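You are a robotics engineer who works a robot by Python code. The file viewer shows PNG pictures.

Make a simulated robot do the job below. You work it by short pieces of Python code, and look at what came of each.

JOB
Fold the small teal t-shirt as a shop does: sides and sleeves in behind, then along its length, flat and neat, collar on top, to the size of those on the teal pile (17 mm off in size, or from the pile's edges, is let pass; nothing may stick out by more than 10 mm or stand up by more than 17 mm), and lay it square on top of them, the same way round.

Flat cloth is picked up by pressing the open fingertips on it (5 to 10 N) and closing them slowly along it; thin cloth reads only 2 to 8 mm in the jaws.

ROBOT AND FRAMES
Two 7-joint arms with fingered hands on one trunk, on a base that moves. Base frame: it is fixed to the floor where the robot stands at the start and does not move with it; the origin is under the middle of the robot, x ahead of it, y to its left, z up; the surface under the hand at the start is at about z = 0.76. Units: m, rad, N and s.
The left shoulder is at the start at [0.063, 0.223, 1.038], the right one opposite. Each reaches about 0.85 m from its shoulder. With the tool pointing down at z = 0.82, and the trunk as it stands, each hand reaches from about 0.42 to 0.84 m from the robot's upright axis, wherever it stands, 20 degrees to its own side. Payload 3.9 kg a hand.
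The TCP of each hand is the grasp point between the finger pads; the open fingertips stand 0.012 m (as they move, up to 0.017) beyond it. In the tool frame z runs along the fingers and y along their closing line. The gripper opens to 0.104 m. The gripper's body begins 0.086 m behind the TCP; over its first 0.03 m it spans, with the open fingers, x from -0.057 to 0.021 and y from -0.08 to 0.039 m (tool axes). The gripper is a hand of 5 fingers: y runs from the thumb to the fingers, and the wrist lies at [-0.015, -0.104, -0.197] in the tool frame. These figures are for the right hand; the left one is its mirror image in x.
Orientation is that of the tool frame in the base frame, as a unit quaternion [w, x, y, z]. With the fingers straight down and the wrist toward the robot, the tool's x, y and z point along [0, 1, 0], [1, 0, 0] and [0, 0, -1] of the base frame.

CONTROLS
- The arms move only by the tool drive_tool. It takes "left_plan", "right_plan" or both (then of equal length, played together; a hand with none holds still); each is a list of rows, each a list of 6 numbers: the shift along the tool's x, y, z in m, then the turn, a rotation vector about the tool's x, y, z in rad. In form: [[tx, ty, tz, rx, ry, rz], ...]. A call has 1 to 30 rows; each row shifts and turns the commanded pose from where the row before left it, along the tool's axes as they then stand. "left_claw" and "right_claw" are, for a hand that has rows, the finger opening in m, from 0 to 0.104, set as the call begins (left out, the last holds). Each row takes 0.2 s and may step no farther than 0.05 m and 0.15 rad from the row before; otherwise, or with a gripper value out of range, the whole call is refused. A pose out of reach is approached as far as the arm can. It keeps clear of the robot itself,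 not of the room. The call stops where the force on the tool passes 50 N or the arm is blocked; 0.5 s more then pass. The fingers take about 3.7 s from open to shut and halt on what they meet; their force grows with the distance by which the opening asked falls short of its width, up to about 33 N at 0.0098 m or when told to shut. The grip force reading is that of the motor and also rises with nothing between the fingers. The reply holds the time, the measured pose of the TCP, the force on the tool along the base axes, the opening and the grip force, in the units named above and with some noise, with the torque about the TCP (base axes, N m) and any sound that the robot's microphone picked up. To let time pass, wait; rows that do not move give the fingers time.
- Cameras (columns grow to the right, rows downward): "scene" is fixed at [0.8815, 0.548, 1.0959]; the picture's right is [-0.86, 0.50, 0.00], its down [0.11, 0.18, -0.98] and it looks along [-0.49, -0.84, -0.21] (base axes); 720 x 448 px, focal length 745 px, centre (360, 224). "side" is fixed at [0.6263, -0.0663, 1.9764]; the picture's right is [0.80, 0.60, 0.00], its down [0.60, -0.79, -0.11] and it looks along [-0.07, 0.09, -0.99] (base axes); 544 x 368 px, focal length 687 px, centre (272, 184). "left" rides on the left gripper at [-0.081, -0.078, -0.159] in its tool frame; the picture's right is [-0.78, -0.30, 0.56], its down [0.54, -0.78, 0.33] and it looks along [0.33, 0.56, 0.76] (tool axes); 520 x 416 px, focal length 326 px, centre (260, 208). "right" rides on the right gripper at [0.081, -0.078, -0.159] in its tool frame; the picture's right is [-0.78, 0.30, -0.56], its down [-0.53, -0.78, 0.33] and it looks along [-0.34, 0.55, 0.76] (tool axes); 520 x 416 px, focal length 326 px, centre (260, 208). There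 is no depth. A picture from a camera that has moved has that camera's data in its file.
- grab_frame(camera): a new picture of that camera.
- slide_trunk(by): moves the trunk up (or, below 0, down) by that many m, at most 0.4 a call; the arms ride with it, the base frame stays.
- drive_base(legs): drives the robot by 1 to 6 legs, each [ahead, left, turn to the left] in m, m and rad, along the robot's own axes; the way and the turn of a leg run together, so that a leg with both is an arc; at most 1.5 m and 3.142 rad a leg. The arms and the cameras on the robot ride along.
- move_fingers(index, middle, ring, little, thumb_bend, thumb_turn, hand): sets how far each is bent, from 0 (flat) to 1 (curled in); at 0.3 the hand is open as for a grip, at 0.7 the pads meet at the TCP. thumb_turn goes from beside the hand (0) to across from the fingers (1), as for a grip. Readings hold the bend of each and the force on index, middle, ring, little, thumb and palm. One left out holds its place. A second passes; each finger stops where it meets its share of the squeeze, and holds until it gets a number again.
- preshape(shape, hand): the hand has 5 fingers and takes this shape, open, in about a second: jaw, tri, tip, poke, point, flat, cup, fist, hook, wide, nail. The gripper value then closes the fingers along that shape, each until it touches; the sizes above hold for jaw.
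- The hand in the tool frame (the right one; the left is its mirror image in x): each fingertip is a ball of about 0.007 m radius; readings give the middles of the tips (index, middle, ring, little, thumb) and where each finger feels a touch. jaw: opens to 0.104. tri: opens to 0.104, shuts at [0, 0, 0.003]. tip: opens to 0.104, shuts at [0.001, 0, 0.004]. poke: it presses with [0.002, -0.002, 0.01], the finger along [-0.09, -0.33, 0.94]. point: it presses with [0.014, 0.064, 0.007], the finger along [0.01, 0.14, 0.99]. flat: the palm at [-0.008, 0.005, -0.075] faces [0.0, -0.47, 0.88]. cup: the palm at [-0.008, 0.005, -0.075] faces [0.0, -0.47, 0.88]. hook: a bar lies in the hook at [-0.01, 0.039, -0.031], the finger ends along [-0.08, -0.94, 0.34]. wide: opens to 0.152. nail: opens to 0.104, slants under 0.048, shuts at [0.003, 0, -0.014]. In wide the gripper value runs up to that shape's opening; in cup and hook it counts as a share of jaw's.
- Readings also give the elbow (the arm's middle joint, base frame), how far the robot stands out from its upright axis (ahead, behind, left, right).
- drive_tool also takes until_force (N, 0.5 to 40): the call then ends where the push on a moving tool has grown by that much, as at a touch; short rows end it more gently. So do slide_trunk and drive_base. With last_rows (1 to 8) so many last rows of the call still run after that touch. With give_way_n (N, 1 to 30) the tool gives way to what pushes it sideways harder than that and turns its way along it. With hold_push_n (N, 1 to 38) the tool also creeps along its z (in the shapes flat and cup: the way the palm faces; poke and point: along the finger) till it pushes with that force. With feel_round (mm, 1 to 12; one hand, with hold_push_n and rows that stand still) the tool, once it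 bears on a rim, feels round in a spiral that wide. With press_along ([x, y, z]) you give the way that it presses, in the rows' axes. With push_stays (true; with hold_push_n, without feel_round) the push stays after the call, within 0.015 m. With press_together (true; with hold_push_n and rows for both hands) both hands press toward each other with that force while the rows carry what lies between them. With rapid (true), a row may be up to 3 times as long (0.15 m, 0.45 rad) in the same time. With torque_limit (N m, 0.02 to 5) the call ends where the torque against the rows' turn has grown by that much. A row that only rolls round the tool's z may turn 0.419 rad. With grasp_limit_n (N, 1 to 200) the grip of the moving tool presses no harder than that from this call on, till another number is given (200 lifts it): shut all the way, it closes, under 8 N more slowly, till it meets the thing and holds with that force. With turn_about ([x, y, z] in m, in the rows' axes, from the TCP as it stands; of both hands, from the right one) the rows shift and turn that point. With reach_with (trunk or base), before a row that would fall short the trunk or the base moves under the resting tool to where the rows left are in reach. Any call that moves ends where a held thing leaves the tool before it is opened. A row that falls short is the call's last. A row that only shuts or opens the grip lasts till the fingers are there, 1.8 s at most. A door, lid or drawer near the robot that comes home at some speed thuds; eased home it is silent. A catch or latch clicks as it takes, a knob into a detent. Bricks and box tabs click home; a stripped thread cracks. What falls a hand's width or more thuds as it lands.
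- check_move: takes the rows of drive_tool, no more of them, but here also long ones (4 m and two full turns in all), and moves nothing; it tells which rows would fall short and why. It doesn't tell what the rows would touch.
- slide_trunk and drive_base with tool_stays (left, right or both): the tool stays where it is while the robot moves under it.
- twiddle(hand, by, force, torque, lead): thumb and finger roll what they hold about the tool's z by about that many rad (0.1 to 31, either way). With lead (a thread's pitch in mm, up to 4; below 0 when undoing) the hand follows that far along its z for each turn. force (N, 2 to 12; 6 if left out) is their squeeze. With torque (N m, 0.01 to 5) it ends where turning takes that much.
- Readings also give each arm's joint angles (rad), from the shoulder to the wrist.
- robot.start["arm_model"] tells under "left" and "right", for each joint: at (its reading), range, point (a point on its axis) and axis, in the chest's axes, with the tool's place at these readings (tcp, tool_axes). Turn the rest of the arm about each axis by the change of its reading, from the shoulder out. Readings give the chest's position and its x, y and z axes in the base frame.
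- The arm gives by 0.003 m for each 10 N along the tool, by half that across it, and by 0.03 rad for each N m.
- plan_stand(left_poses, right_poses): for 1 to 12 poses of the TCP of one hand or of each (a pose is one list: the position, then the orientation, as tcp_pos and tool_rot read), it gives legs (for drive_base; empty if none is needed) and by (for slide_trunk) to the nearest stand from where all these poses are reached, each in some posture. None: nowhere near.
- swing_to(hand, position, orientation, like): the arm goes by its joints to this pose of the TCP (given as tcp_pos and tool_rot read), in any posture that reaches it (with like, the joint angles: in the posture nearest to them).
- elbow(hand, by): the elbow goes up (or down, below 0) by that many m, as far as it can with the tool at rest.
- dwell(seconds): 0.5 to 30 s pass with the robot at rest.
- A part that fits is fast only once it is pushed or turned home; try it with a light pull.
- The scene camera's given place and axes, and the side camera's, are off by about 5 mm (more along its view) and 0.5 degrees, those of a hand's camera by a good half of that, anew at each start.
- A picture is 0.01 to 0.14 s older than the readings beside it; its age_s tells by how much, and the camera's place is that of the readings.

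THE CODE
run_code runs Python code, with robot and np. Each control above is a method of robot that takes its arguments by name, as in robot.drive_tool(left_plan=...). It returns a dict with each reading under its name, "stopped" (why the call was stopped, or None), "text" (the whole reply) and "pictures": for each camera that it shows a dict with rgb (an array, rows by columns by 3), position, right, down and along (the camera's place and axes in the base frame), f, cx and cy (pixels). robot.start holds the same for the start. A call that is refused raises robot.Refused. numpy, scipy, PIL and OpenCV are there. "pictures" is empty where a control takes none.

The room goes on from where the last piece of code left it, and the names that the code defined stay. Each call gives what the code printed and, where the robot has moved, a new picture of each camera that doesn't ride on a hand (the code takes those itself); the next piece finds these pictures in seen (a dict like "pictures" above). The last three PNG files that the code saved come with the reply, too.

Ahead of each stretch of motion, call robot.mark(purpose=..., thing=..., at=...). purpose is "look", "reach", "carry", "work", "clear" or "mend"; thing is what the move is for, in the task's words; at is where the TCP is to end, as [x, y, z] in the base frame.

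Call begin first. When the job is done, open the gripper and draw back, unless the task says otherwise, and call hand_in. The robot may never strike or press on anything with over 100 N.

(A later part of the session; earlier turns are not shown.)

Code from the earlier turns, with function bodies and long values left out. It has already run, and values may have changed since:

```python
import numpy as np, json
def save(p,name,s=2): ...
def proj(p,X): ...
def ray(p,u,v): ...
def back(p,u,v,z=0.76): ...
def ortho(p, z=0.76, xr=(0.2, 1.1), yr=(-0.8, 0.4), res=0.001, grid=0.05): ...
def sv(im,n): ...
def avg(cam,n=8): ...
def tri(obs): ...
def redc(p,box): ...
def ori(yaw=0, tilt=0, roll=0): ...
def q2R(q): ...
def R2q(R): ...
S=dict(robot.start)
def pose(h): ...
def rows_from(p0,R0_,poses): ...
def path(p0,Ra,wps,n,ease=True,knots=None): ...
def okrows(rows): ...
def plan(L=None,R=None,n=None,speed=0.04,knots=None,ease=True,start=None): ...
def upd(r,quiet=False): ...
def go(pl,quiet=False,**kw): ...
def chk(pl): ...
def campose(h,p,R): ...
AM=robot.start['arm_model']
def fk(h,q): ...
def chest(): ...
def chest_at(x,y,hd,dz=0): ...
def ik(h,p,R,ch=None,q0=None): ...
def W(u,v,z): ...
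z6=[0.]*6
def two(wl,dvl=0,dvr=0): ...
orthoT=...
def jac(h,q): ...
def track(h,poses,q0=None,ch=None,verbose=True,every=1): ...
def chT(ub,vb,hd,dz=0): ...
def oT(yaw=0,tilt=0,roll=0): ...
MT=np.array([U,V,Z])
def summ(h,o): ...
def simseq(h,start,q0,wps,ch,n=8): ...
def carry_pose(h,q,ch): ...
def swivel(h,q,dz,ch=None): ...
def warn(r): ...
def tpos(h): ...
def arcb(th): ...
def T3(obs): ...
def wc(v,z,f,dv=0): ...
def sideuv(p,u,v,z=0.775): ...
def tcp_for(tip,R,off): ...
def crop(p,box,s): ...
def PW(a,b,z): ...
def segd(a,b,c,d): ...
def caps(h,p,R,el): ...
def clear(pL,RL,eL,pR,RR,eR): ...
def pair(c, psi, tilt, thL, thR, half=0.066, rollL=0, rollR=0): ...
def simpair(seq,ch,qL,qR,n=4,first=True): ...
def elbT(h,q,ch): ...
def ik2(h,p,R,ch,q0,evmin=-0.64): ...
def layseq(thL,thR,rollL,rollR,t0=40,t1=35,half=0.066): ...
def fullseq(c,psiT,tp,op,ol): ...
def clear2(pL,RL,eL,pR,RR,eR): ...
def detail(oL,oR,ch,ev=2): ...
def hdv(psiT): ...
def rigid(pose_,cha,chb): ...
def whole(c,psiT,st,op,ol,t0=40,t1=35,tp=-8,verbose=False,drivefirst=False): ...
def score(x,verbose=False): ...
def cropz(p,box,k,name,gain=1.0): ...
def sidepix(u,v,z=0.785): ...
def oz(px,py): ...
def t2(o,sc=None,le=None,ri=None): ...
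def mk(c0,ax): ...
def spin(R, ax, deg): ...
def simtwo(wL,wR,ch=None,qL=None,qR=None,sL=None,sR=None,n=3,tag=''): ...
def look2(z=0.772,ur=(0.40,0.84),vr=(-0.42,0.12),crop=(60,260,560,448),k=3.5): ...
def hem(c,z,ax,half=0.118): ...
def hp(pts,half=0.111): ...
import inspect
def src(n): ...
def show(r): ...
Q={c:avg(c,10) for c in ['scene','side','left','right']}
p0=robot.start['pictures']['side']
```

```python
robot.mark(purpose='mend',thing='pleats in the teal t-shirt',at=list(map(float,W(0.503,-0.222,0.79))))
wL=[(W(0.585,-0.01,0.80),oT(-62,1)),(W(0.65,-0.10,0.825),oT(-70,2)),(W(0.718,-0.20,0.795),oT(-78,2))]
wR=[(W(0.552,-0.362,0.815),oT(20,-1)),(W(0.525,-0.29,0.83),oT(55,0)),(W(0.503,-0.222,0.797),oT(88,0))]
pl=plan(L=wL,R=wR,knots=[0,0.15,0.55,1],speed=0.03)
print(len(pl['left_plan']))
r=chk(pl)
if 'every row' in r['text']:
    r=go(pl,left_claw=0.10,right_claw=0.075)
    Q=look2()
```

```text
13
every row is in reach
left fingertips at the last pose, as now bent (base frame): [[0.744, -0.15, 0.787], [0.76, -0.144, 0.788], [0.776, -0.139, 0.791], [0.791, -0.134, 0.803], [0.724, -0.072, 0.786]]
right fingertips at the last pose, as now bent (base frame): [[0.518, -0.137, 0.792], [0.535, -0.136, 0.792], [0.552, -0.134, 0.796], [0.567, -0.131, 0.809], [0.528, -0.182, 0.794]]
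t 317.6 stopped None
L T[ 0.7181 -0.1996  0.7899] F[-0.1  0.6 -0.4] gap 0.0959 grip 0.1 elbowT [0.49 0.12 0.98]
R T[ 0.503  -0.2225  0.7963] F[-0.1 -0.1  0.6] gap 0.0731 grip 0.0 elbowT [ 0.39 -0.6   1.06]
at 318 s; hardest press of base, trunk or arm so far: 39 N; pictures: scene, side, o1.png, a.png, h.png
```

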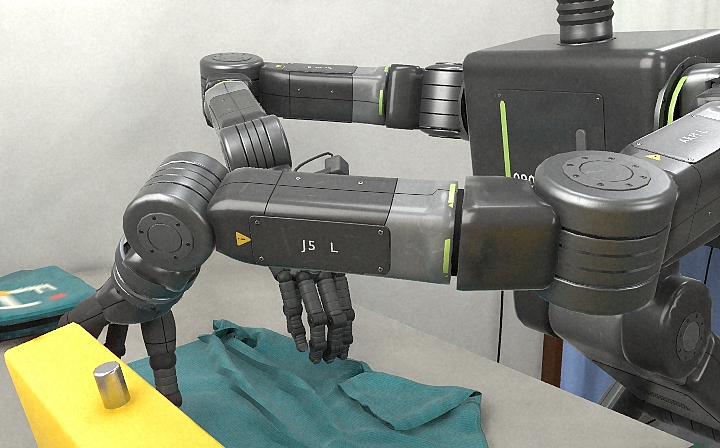

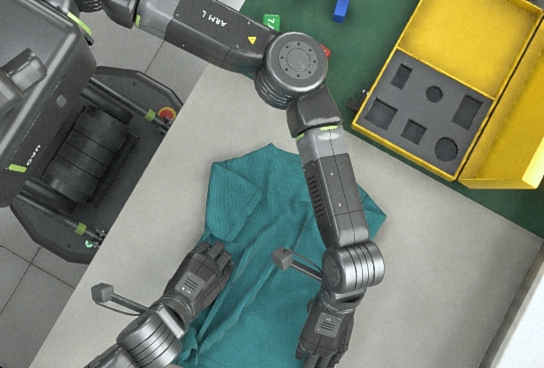

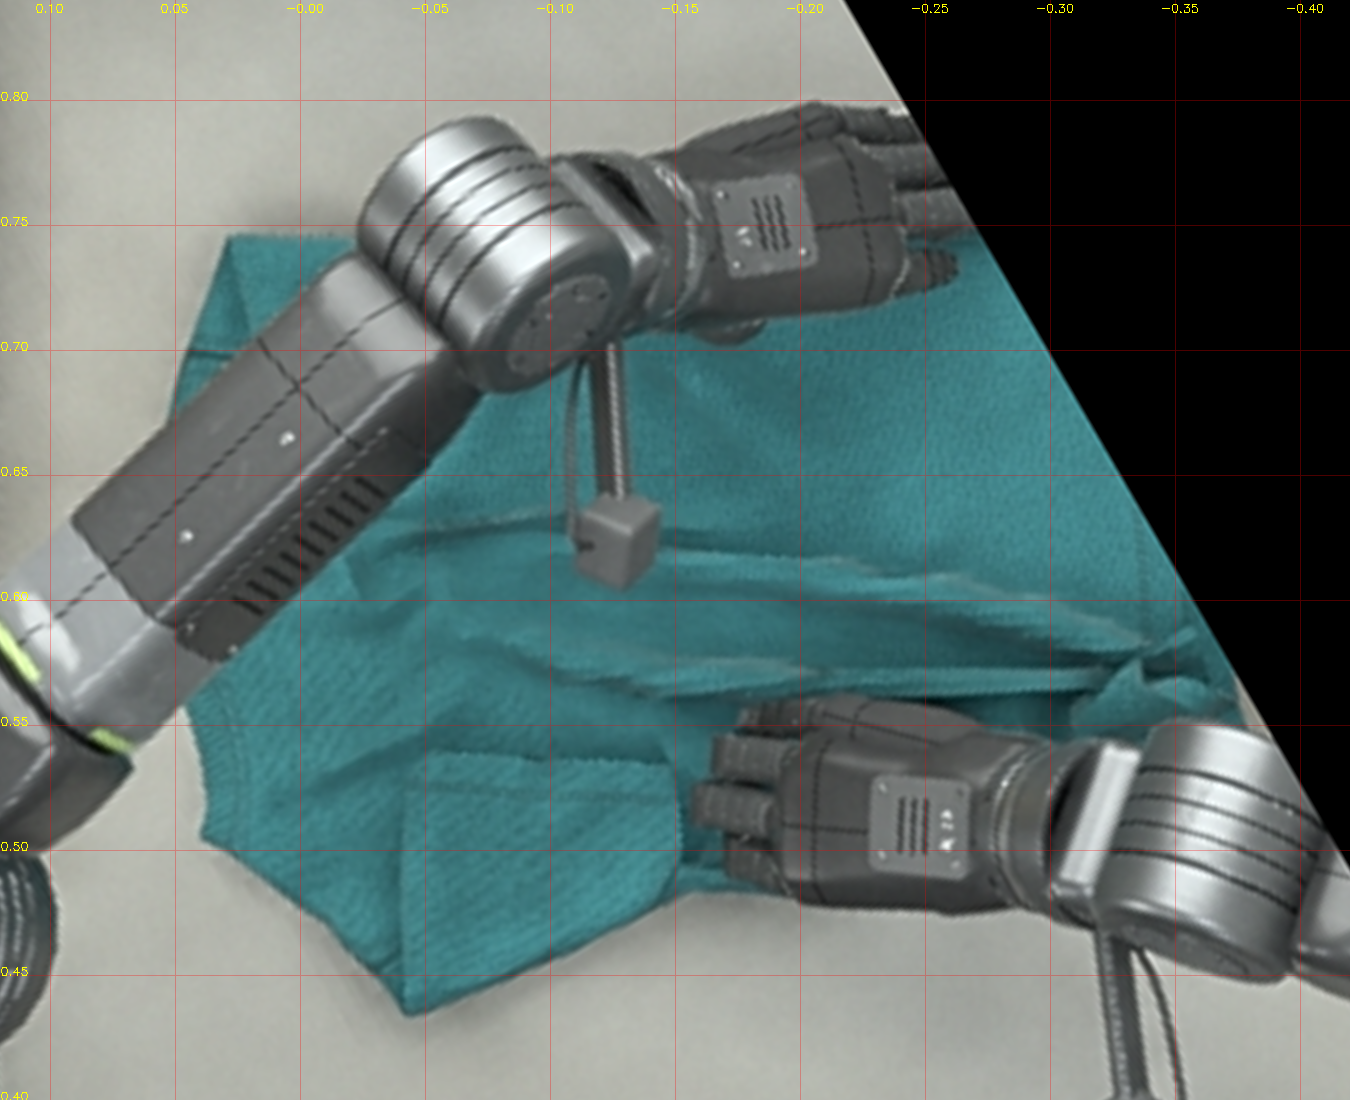

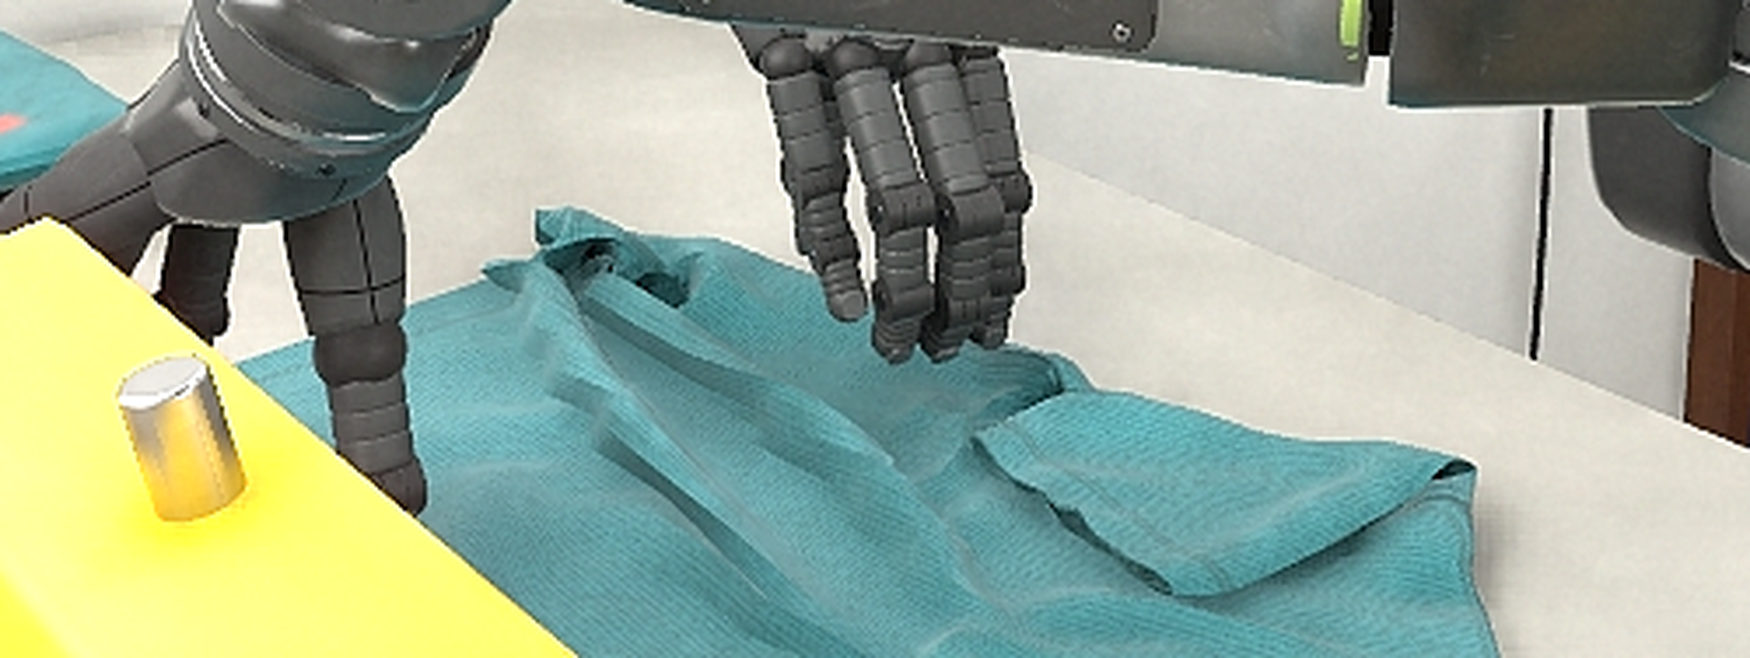

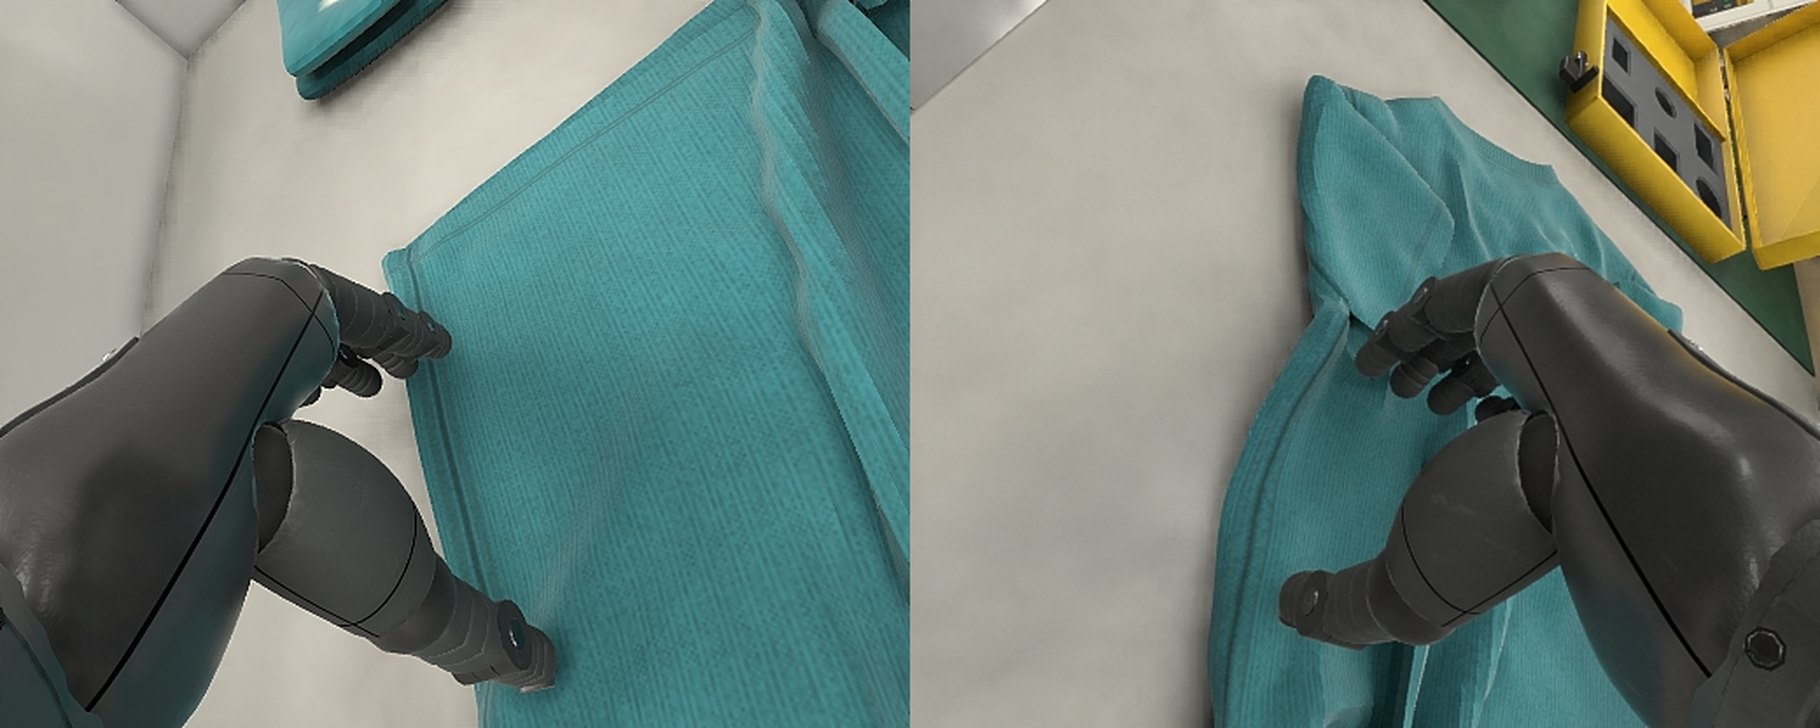

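```python
robot.mark(purpose='mend',thing='pleats in the teal t-shirt',at=list(map(float,W(0.458,-0.23,0.773))))
pl=plan(L=[(W(0.718,-0.20,0.777),oT(-78,1))],R=[(W(0.502,-0.222,0.778),oT(88,0))],n=3)
r=go(pl)
r=go(dict(left_plan=[z6]*4,right_plan=[z6]*4),hold_push_n=4)
pL,RL=pose('left'); pR,RR=pose('right')
pl=plan(L=[(pL+0.018*hdv(10),RL)],R=[(pR+0.044*hdv(190),RR)],n=7)
r=go(pl,hold_push_n=4)
Q=look2()
```

```text
t 319.3 stopped None
L T[ 0.718  -0.2001  0.7764] F[0.  0.4 0.2] gap 0.0959 grip 0.1 elbowT [0.48 0.11 0.97]
R T[ 0.502  -0.2211  0.7779] F[0.2 0.1 0.9] gap 0.0731 grip 0.1 elbowT [ 0.39 -0.6   1.05]
t 320.7 stopped None
L T[ 0.7181 -0.2007  0.7727] F[0.4 0.  4.4] gap 0.0980 grip 0.0 elbowT [0.48 0.11 0.97]
R T[ 0.5015 -0.2211  0.7743] F[0.3 0.4 1. ] gap 0.0731 grip 0.0 elbowT [ 0.4  -0.6   1.04]
t 322.6 stopped None
L T[ 0.7346 -0.1976  0.7729] F[-2.  -0.1  3.1] gap 0.0963 grip 0.1 elbowT [0.49 0.1  0.97]
R T[ 0.4589 -0.2285  0.773 ] F[ 1.5 -0.2  6.2] gap 0.0721 grip 8.0 elbowT [ 0.38 -0.61  1.04]
at 324 s; hardest press of base, trunk or arm so far: 39 N; pictures: scene, side, o1.png, a.png, h.png
```

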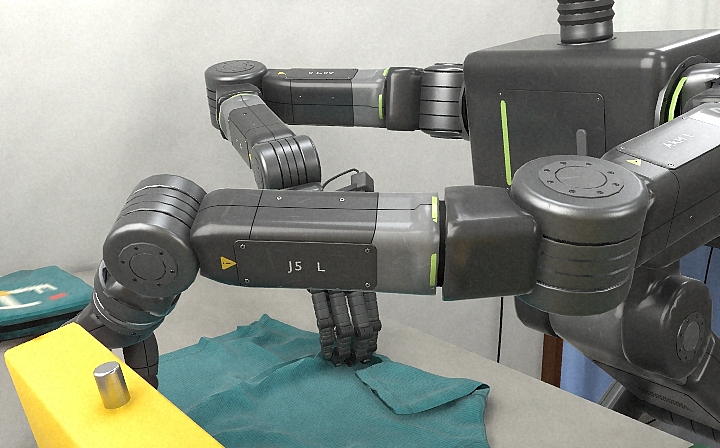

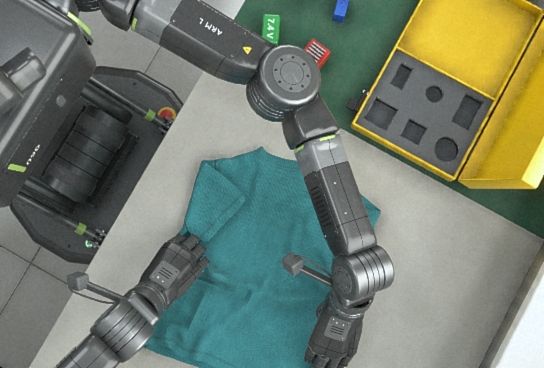

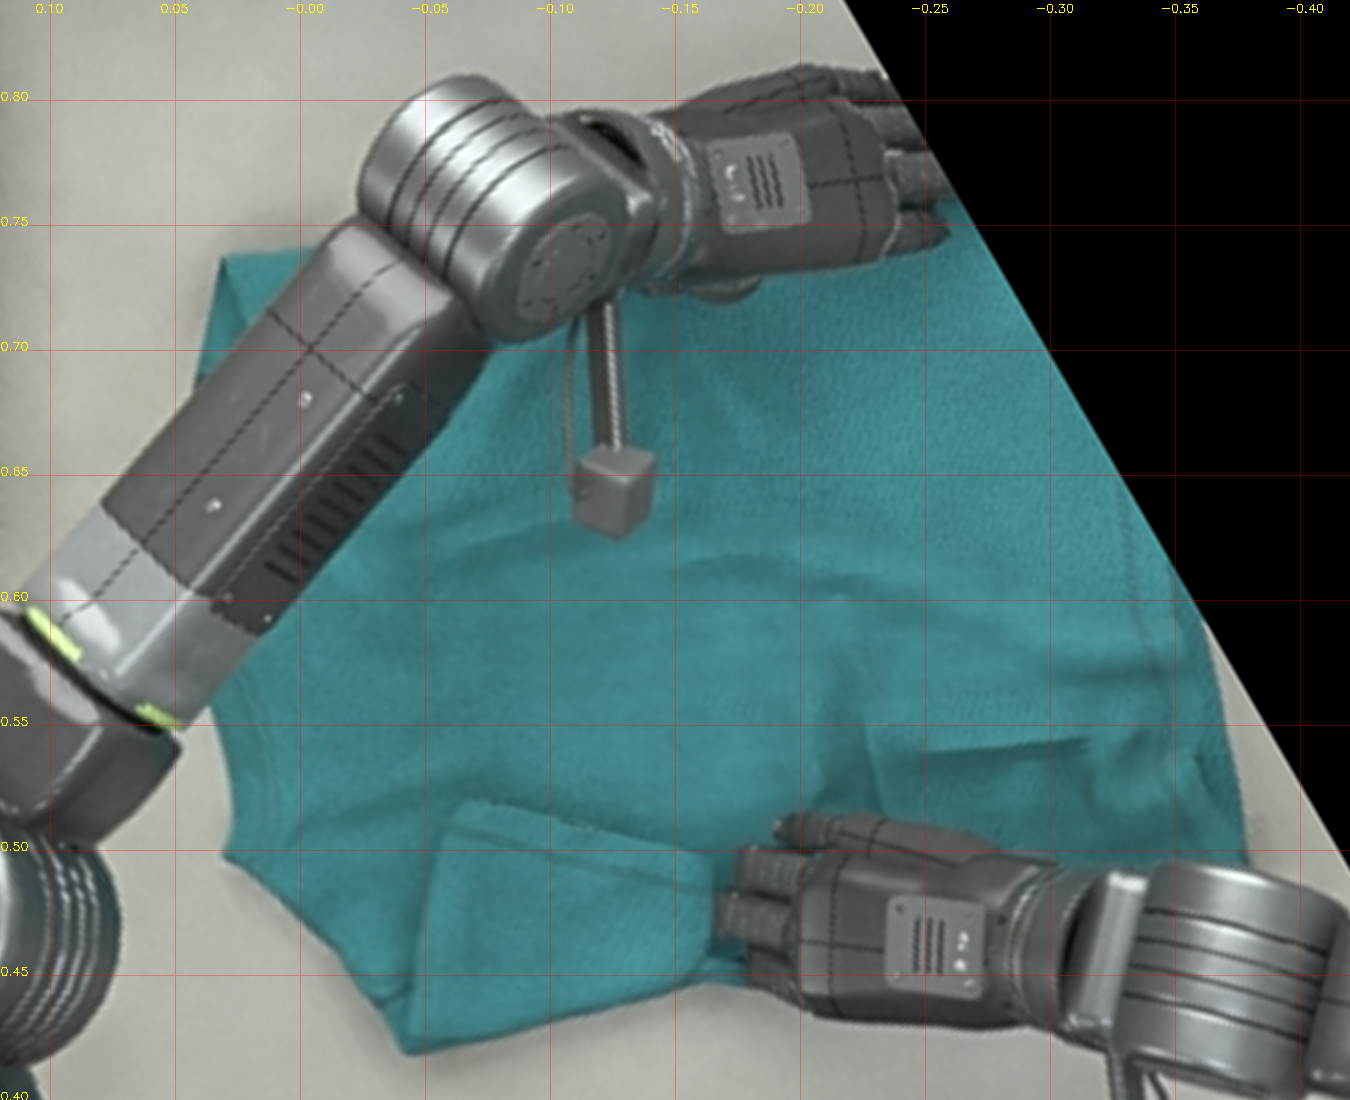

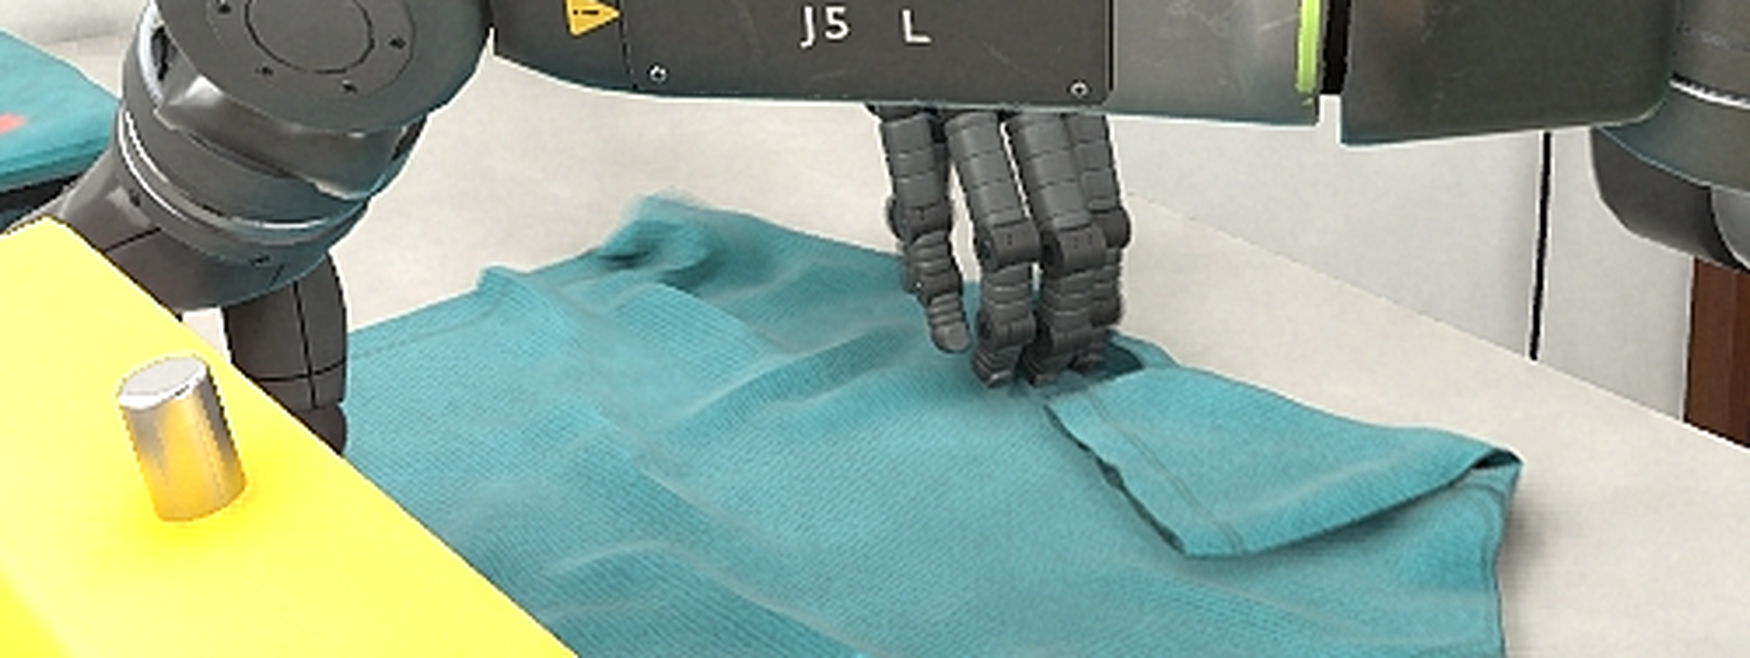

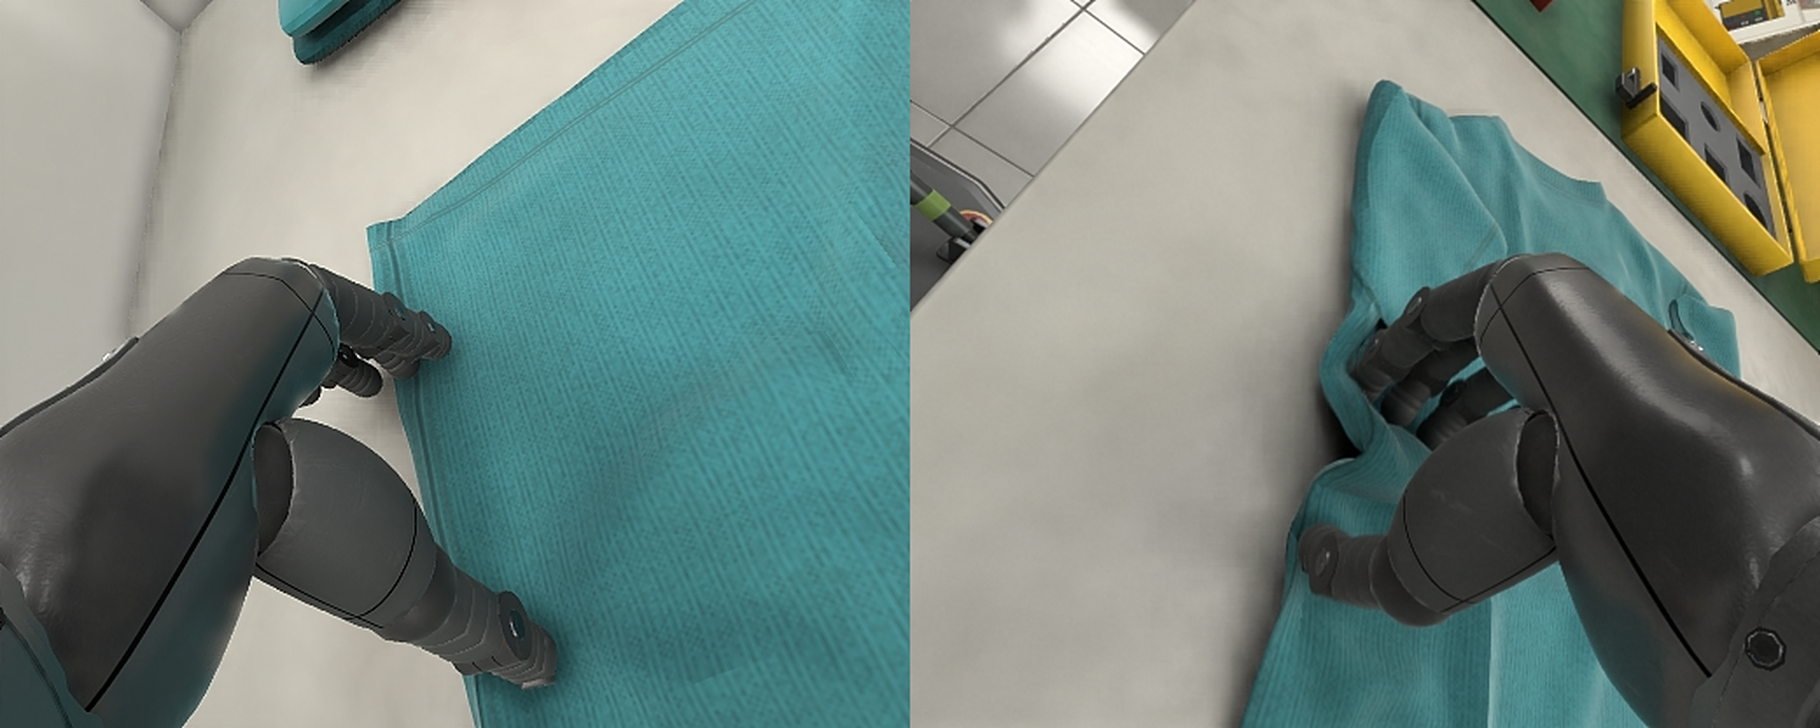

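```python
for yl,yr in ((10,12),(-10,12),(-30,20)):
    wL=[(W(0.73,-0.195,0.82),oT(-74,2)),(W(0.50,-0.075,0.83),oT(yl,0)),(W(0.505,-0.075,0.78),oT(yl,0)),(W(0.50,-0.08,0.90),oT(yl,0)),(W(0.64,-0.06,0.785),oT(yl,5))]
    wR=[(W(0.46,-0.23,0.82),oT(84,0)),(W(0.465,-0.385,0.83),oT(yr,0)),(W(0.465,-0.385,0.775),oT(yr,0)),(W(0.53,-0.375,0.84),oT(yr,0)),(W(0.60,-0.36,0.785),oT(yr,5))]
    simtwo(wL,wR,tag='yl %d yr %d'%(yl,yr))
```

```text
yl 10 yr 12 cl 0.092 cam cam at 12 
     l err 0.000 minmargin j6 0.02 q4min 0.89 elb zmin 0.979 (u 0.49) v[0.10,0.24] [ 1.6  0.5 -1.6  1.9  0.7 -1.6  1.6] 
     r err 0.050 minmargin j4 0.00 q4min 2.17 elb zmin 0.958 (u 0.31) v[-0.68,-0.62] [ 1.2  1.1 -1.2  2.2  0.8 -1.1  0.9]
yl -10 yr 12 cl 0.104 cam fing at 3 
     l err 0.000 minmargin j4 0.11 q4min 0.89 elb zmin 0.979 (u 0.49) v[0.10,0.27] [ 1.6  0.7 -1.6  2.   0.7 -1.3  1.3] 
     r err 0.050 minmargin j4 0.00 q4min 2.17 elb zmin 0.958 (u 0.31) v[-0.68,-0.62] [ 1.2  1.1 -1.2  2.2  0.8 -1.1  0.9]
yl -30 yr 20 cl 0.115 cam fing at 3 
     l err 0.000 minmargin j4 0.12 q4min 0.89 elb zmin 0.979 (u 0.49) v[0.10,0.29] [ 1.5  0.7 -1.5  1.9  0.9 -1.   0.8] 
     r err 0.017 minmargin j4 0.01 q4min 2.14 elb zmin 1.029 (u 0.31) v[-0.69,-0.62] [ 1.7  1.1 -1.7  2.1  0.9 -0.9  0.9]
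at 324 s; hardest press of base, trunk or arm so far: 39 N; pictures: none, as the robot has not moved
```

```python
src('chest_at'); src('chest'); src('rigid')
ch0=chest()
for dz in (0,0.06,0.1):
  ch=chT(0.107,-0.139,0,dz) if dz else ch0
  print(dz,np.round(MT@ch[0],3))
  for yr,tl in ((15,-3),(30,-3),(45,-3)):
    wL=[(W(0.50,-0.075,0.83),oT(-10,0)),(W(0.505,-0.075,0.78),oT(-10,0)),(W(0.50,-0.08,0.90),oT(-10,0)),(W(0.64,-0.06,0.785),oT(-5,5))]
    wR=[(W(0.465,-0.385,0.83),oT(yr,tl)),(W(0.465,-0.385,0.775),oT(yr,tl)),(W(0.53,-0.375,0.84),oT((yr+10)/2,0)),(W(0.60,-0.36,0.785),oT(10,5))]
    sL=(W(0.73,-0.195,0.83),oT(-78,2)); sR=(W(0.46,-0.23,0.83),oT(88,0))
    simtwo(wL,wR,ch=ch,sL=sL,sR=sR,tag='dz %.2f yr %d'%(dz,yr))
```

```text
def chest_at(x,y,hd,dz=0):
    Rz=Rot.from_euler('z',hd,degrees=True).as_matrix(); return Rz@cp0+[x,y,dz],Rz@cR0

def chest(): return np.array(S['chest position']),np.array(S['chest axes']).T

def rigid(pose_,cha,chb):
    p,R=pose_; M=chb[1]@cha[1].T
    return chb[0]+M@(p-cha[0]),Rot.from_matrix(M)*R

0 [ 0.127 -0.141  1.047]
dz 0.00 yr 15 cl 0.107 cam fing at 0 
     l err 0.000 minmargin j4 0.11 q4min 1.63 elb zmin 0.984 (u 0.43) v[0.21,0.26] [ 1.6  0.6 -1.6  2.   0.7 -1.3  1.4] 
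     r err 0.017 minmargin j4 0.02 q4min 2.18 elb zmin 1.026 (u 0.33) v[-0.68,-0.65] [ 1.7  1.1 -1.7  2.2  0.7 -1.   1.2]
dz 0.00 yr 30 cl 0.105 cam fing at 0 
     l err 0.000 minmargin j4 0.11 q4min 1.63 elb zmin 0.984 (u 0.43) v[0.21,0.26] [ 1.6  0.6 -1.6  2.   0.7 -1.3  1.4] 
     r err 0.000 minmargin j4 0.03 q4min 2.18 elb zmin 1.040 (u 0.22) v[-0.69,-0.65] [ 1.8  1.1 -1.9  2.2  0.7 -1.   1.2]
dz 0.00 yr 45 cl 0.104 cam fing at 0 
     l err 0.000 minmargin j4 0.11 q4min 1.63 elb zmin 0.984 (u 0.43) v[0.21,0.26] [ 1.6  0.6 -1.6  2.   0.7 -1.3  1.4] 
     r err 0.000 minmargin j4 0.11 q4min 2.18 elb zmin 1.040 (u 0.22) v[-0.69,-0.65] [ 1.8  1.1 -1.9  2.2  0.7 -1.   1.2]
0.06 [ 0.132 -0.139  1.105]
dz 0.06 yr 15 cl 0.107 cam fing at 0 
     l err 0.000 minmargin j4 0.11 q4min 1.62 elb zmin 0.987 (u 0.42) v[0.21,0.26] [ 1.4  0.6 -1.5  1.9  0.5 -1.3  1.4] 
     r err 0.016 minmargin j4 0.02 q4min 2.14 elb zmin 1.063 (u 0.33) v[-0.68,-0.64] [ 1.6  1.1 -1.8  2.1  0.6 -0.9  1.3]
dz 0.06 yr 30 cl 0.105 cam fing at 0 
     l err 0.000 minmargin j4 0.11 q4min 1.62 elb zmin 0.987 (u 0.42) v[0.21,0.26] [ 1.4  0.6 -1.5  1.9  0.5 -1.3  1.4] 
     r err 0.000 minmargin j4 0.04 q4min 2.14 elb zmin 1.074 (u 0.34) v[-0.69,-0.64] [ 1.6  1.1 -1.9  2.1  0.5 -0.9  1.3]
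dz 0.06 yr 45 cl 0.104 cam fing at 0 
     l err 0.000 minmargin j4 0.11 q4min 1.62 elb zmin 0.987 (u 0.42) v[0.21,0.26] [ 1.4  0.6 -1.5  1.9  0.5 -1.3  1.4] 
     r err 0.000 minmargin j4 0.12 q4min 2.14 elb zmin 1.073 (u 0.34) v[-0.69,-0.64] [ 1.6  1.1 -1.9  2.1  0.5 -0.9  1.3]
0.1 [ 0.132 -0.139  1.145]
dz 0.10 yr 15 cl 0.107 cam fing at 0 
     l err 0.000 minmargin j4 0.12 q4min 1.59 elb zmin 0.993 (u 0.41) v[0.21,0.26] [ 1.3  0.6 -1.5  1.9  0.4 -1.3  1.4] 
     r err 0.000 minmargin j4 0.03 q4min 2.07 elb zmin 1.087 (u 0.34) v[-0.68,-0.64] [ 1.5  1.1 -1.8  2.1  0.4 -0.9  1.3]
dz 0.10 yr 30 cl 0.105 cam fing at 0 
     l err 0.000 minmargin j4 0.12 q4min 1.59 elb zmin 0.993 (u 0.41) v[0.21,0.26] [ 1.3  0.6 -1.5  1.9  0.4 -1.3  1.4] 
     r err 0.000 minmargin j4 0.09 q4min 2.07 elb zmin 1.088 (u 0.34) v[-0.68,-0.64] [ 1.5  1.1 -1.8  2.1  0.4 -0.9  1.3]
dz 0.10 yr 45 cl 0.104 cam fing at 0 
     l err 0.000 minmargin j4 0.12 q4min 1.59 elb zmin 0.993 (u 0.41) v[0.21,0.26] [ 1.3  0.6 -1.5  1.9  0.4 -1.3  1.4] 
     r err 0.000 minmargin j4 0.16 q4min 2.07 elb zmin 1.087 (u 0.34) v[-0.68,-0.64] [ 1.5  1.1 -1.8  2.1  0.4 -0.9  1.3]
at 324 s; hardest press of base, trunk or arm so far: 39 N; pictures: none, as the robot has not moved
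```

```python
print('wall junction',[np.round(MT@back(Q['left'],x/1.75,y/1.75,0.76),3) for x,y in ((183,32),(132,330))])
robot.mark(purpose='reach',thing='near sleeve and hem corner of the teal t-shirt',at=list(map(float,W(0.48,-0.375,0.83))))
wL=[(W(0.733,-0.198,0.80),oT(-77,1)),(W(0.62,-0.13,0.85),oT(-45,1)),(W(0.49,-0.075,0.84),oT(-10,0))]
wR=[(W(0.461,-0.229,0.80),oT(87,0)),(W(0.475,-0.30,0.835),oT(62,-1)),(W(0.485,-0.375,0.83),oT(36,-3))]
pl=plan(L=wL,R=wR,knots=[0,0.18,0.58,1],speed=0.035)
print(len(pl['left_plan']))
r=chk(pl)
```

```text
wall junction [array([ 1.019, -0.77 ,  0.76 ]), array([ 1.005, -0.384,  0.76 ])]
15
every row is in reach
left fingertips at the last pose, as now bent (base frame): [[0.551, -0.023, 0.834], [0.553, -0.006, 0.834], [0.554, 0.011, 0.837], [0.553, 0.026, 0.856], [0.438, -0.01, 0.836]]
right fingertips at the last pose, as now bent (base frame): [[0.545, -0.288, 0.823], [0.557, -0.301, 0.823], [0.566, -0.316, 0.826], [0.578, -0.325, 0.839], [0.506, -0.333, 0.827]]
at 324 s; hardest press of base, trunk or arm so far: 39 N; pictures: scene, side
```

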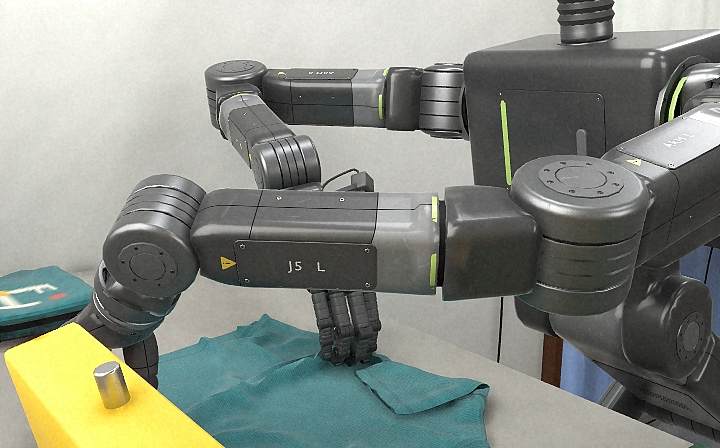

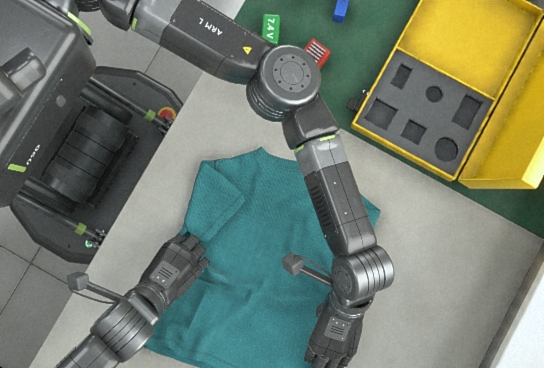

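```python
a={k:v[:3] for k,v in pl.items()}; b={k:v[3:] for k,v in pl.items()}
r=go(a,right_claw=0.08)
pl=plan(L=wL[1:],R=wR[1:],speed=0.04)
r=go(pl,left_claw=0.045,right_claw=0.04)
Q=look2(ur=(0.38,0.84),vr=(-0.44,0.12))
```

```text
t 326.7 stopped None
L T[ 0.7337 -0.1976  0.7964] F[-0.1  0.4 -0.1] gap 0.0976 grip 0.1 elbowT [0.49 0.1  0.98]
R T[ 0.4594 -0.2294  0.7968] F[0.2 0.3 0.5] gap 0.0794 grip 0.0 elbowT [ 0.37 -0.62  1.05]
t 329.1 stopped None
L T[ 0.4901 -0.0748  0.8407] F[-0.2  0.5  0. ] gap 0.0448 grip 0.2 elbowT [0.44 0.26 1.02]
R T[ 0.4857 -0.3749  0.8297] F[0.1 0.1 0.3] gap 0.0403 grip 0.1 elbowT [ 0.24 -0.68  1.05]
at 329 s; hardest press of base, trunk or arm so far: 39 N; pictures: scene, side, o1.png, a.png, h.png
```

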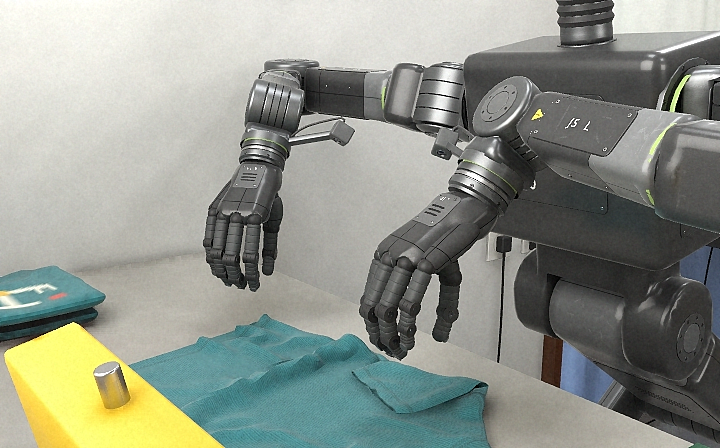

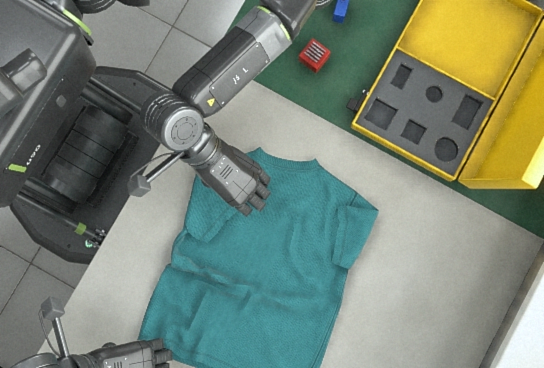

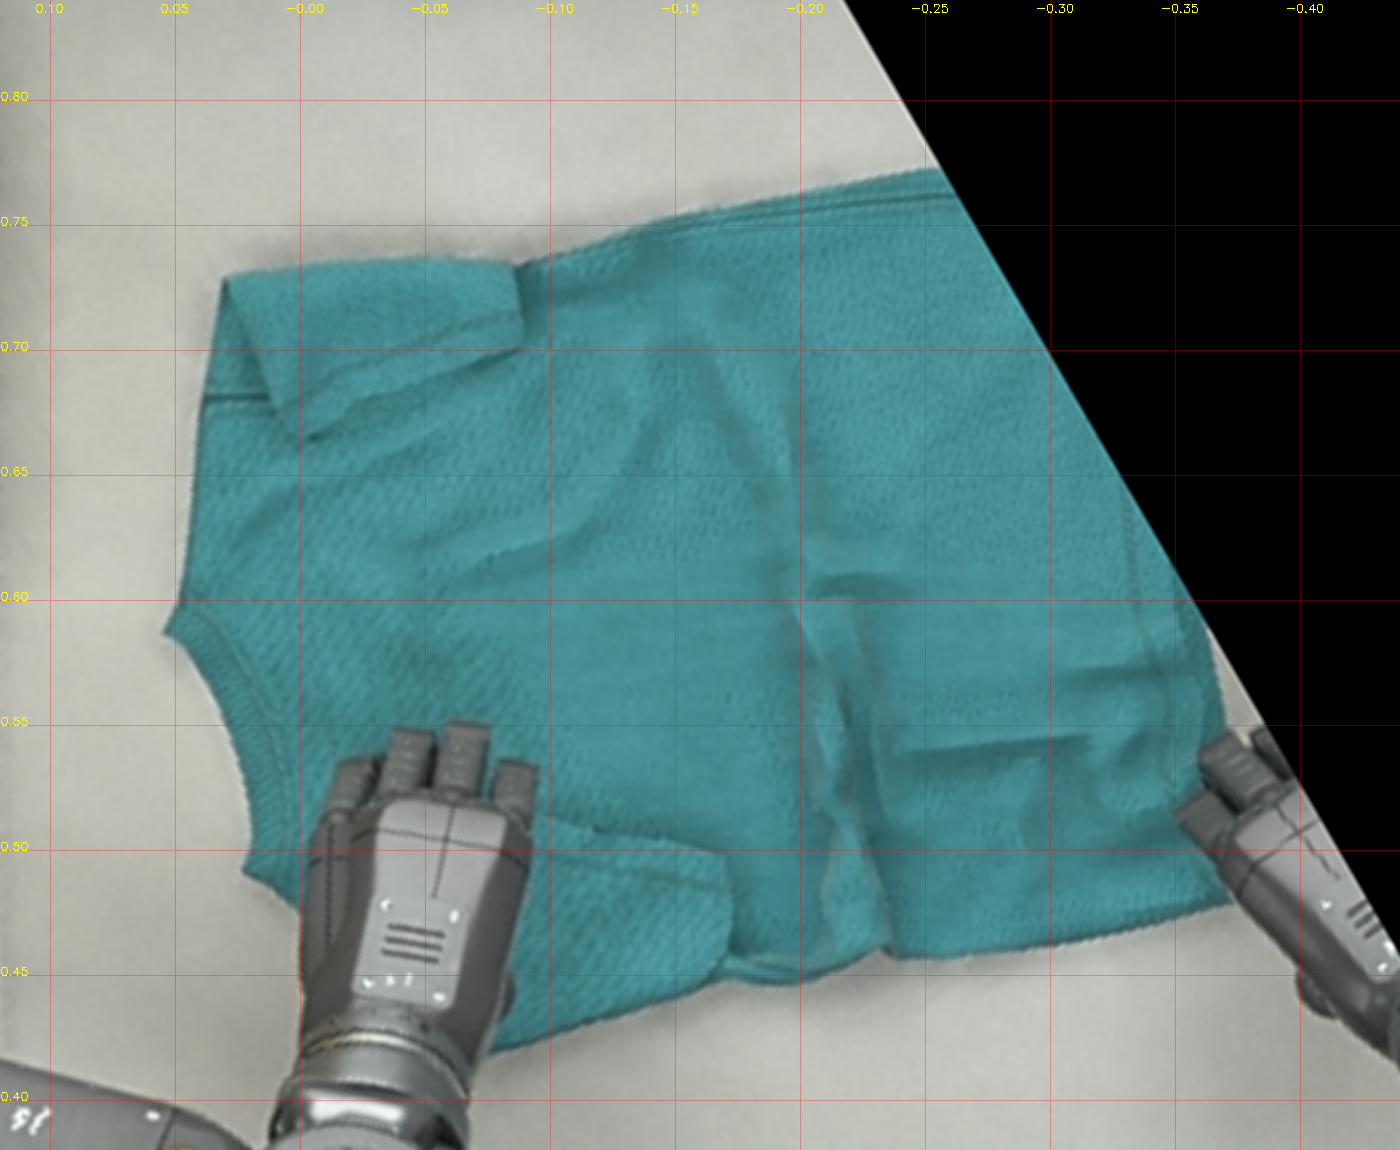

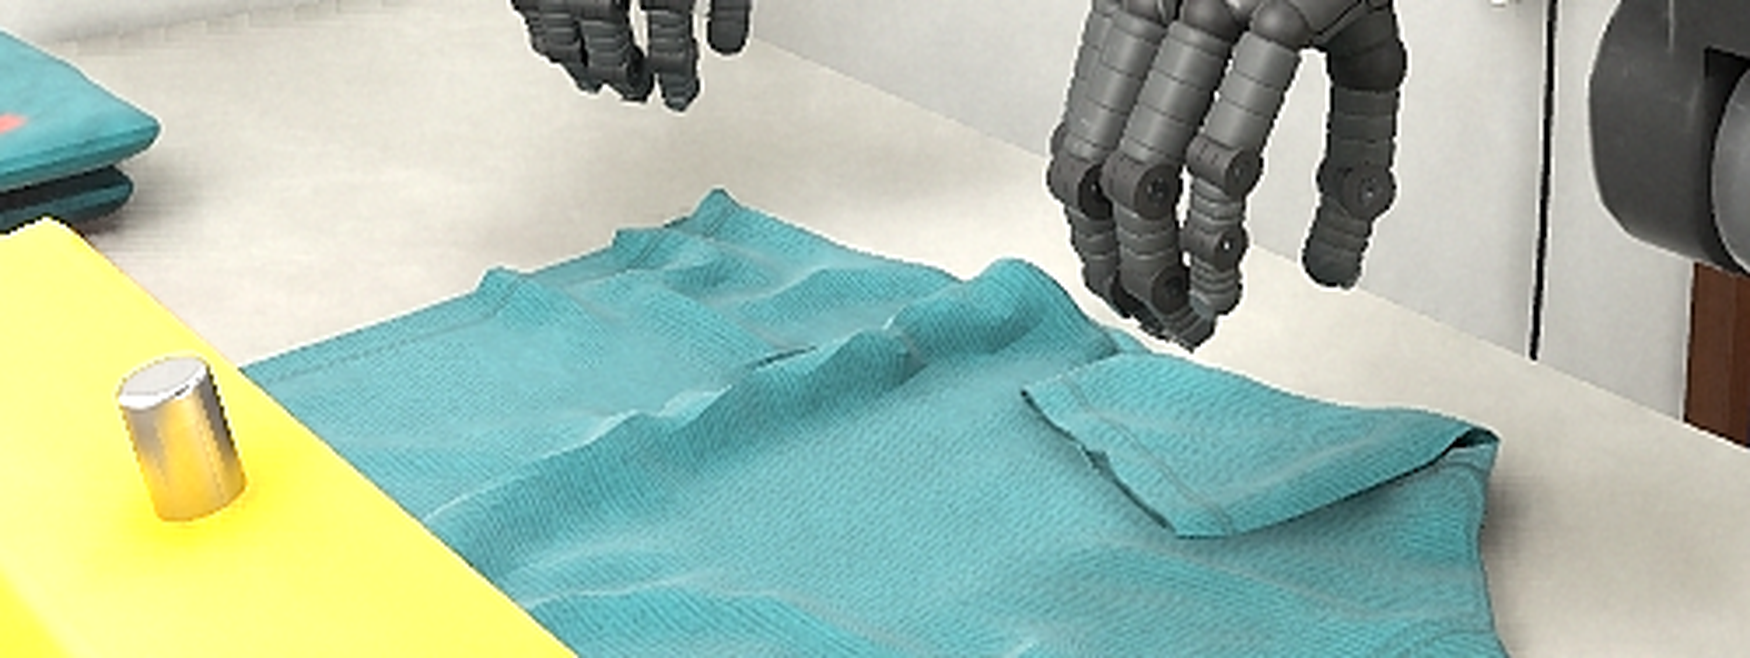

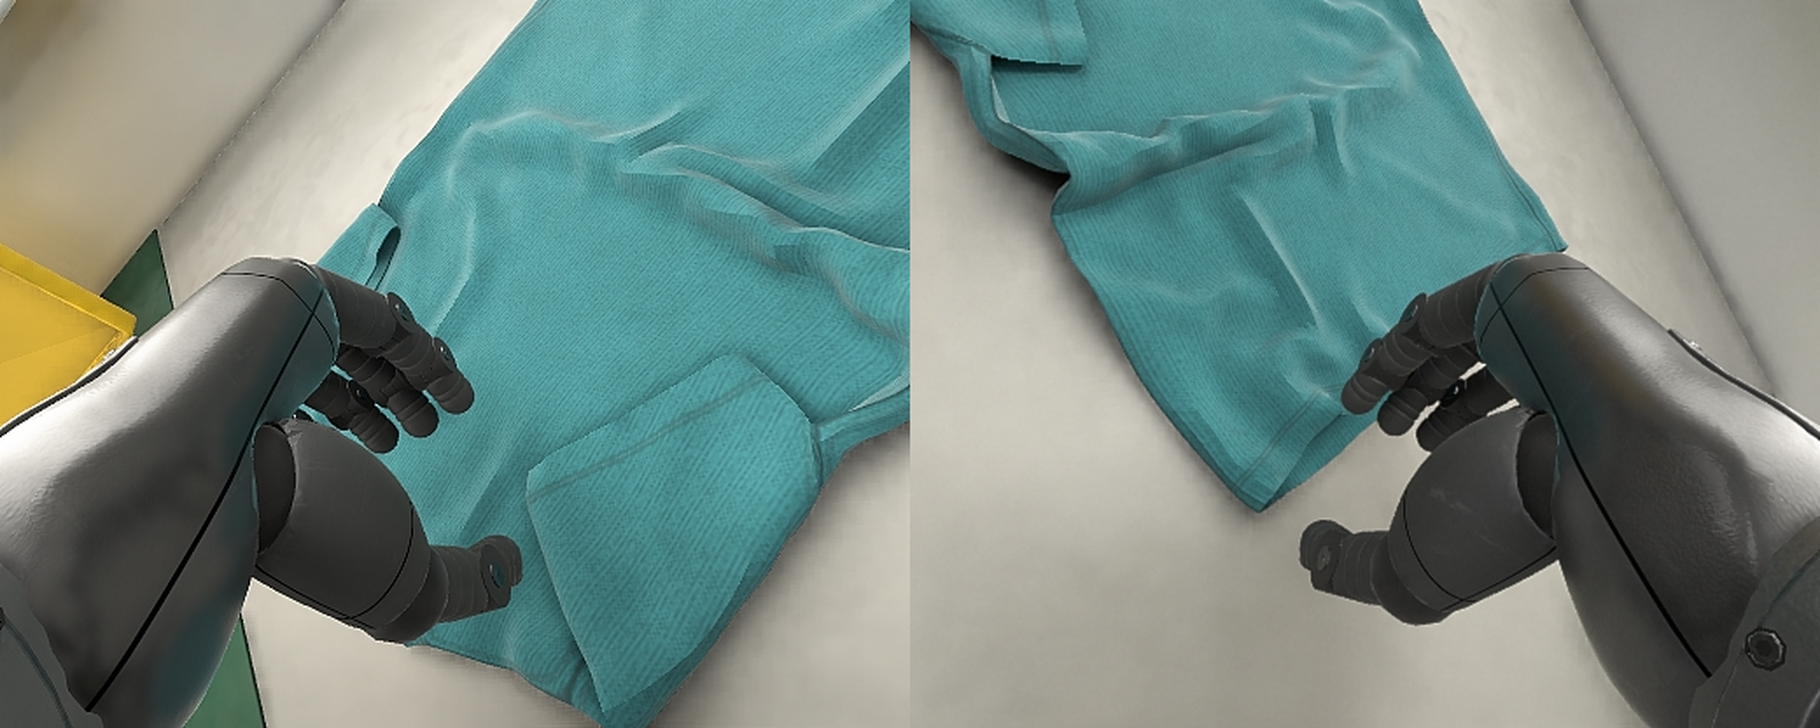

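```python
def T3(obs):
    X,e=tri(obs); print(np.round(MT@X,4),e); return X
hl=lambda x,y:(Q['left'],x/1.75,y/1.75); hr=lambda x,y:(Q['right'],(x-910)/1.75,y/1.75); sc=lambda x,y:(Q['scene'],60+x/3.5,260+y/3.5)
T3([hl(528,472),sc(1180,537)])
T3([hl(727,354),sc(1021,392),hr(1084,64)])
T3([hl(605,708),sc(1490,425)])
T3([hr(1272,497),sc(720,190)])
T3([hr(1260,513),sc(720,196)])
for o in (hr(1260,513),hr(1566,250),hr(1053,215)): print(np.round(MT@back(*o,0.763),3))
sv(orthoT(Q['right'],z=0.766,ur=(0.40,0.84),vr=(-0.44,-0.05),res=0.0005),'c.png')
cropz(Q['left'],(250,170,520,416),4.5,'b.png',1.3)
cropz(Q['scene'],(330,340,510,448),8,'a.png',1.3)
```

```text
[ 0.5104 -0.0717  0.7655] [array([ 0.1, -0.3]), array([0.2, 0. ])]
[ 0.4918 -0.1696  0.7685] [array([3.6, 0.1]), array([0.6, 1.1]), array([ 2.2, -2.3])]
[ 0.4146 -0.0514  0.7795] [array([-0.8,  5.9]), array([-3.2,  0.5])]
[ 0.479  -0.3755  0.7759] [array([0.7, 0.1]), array([0.3, 0.1])]
[ 0.475  -0.3801  0.7709] [array([2.7, 0.4]), array([1.3, 0.5])]
[ 0.477 -0.38   0.763]
[ 0.78  -0.326  0.763]
[ 0.452 -0.236  0.763]
at 329 s; hardest press of base, trunk or arm so far: 39 N; pictures: c.png, b.png, a.png
```

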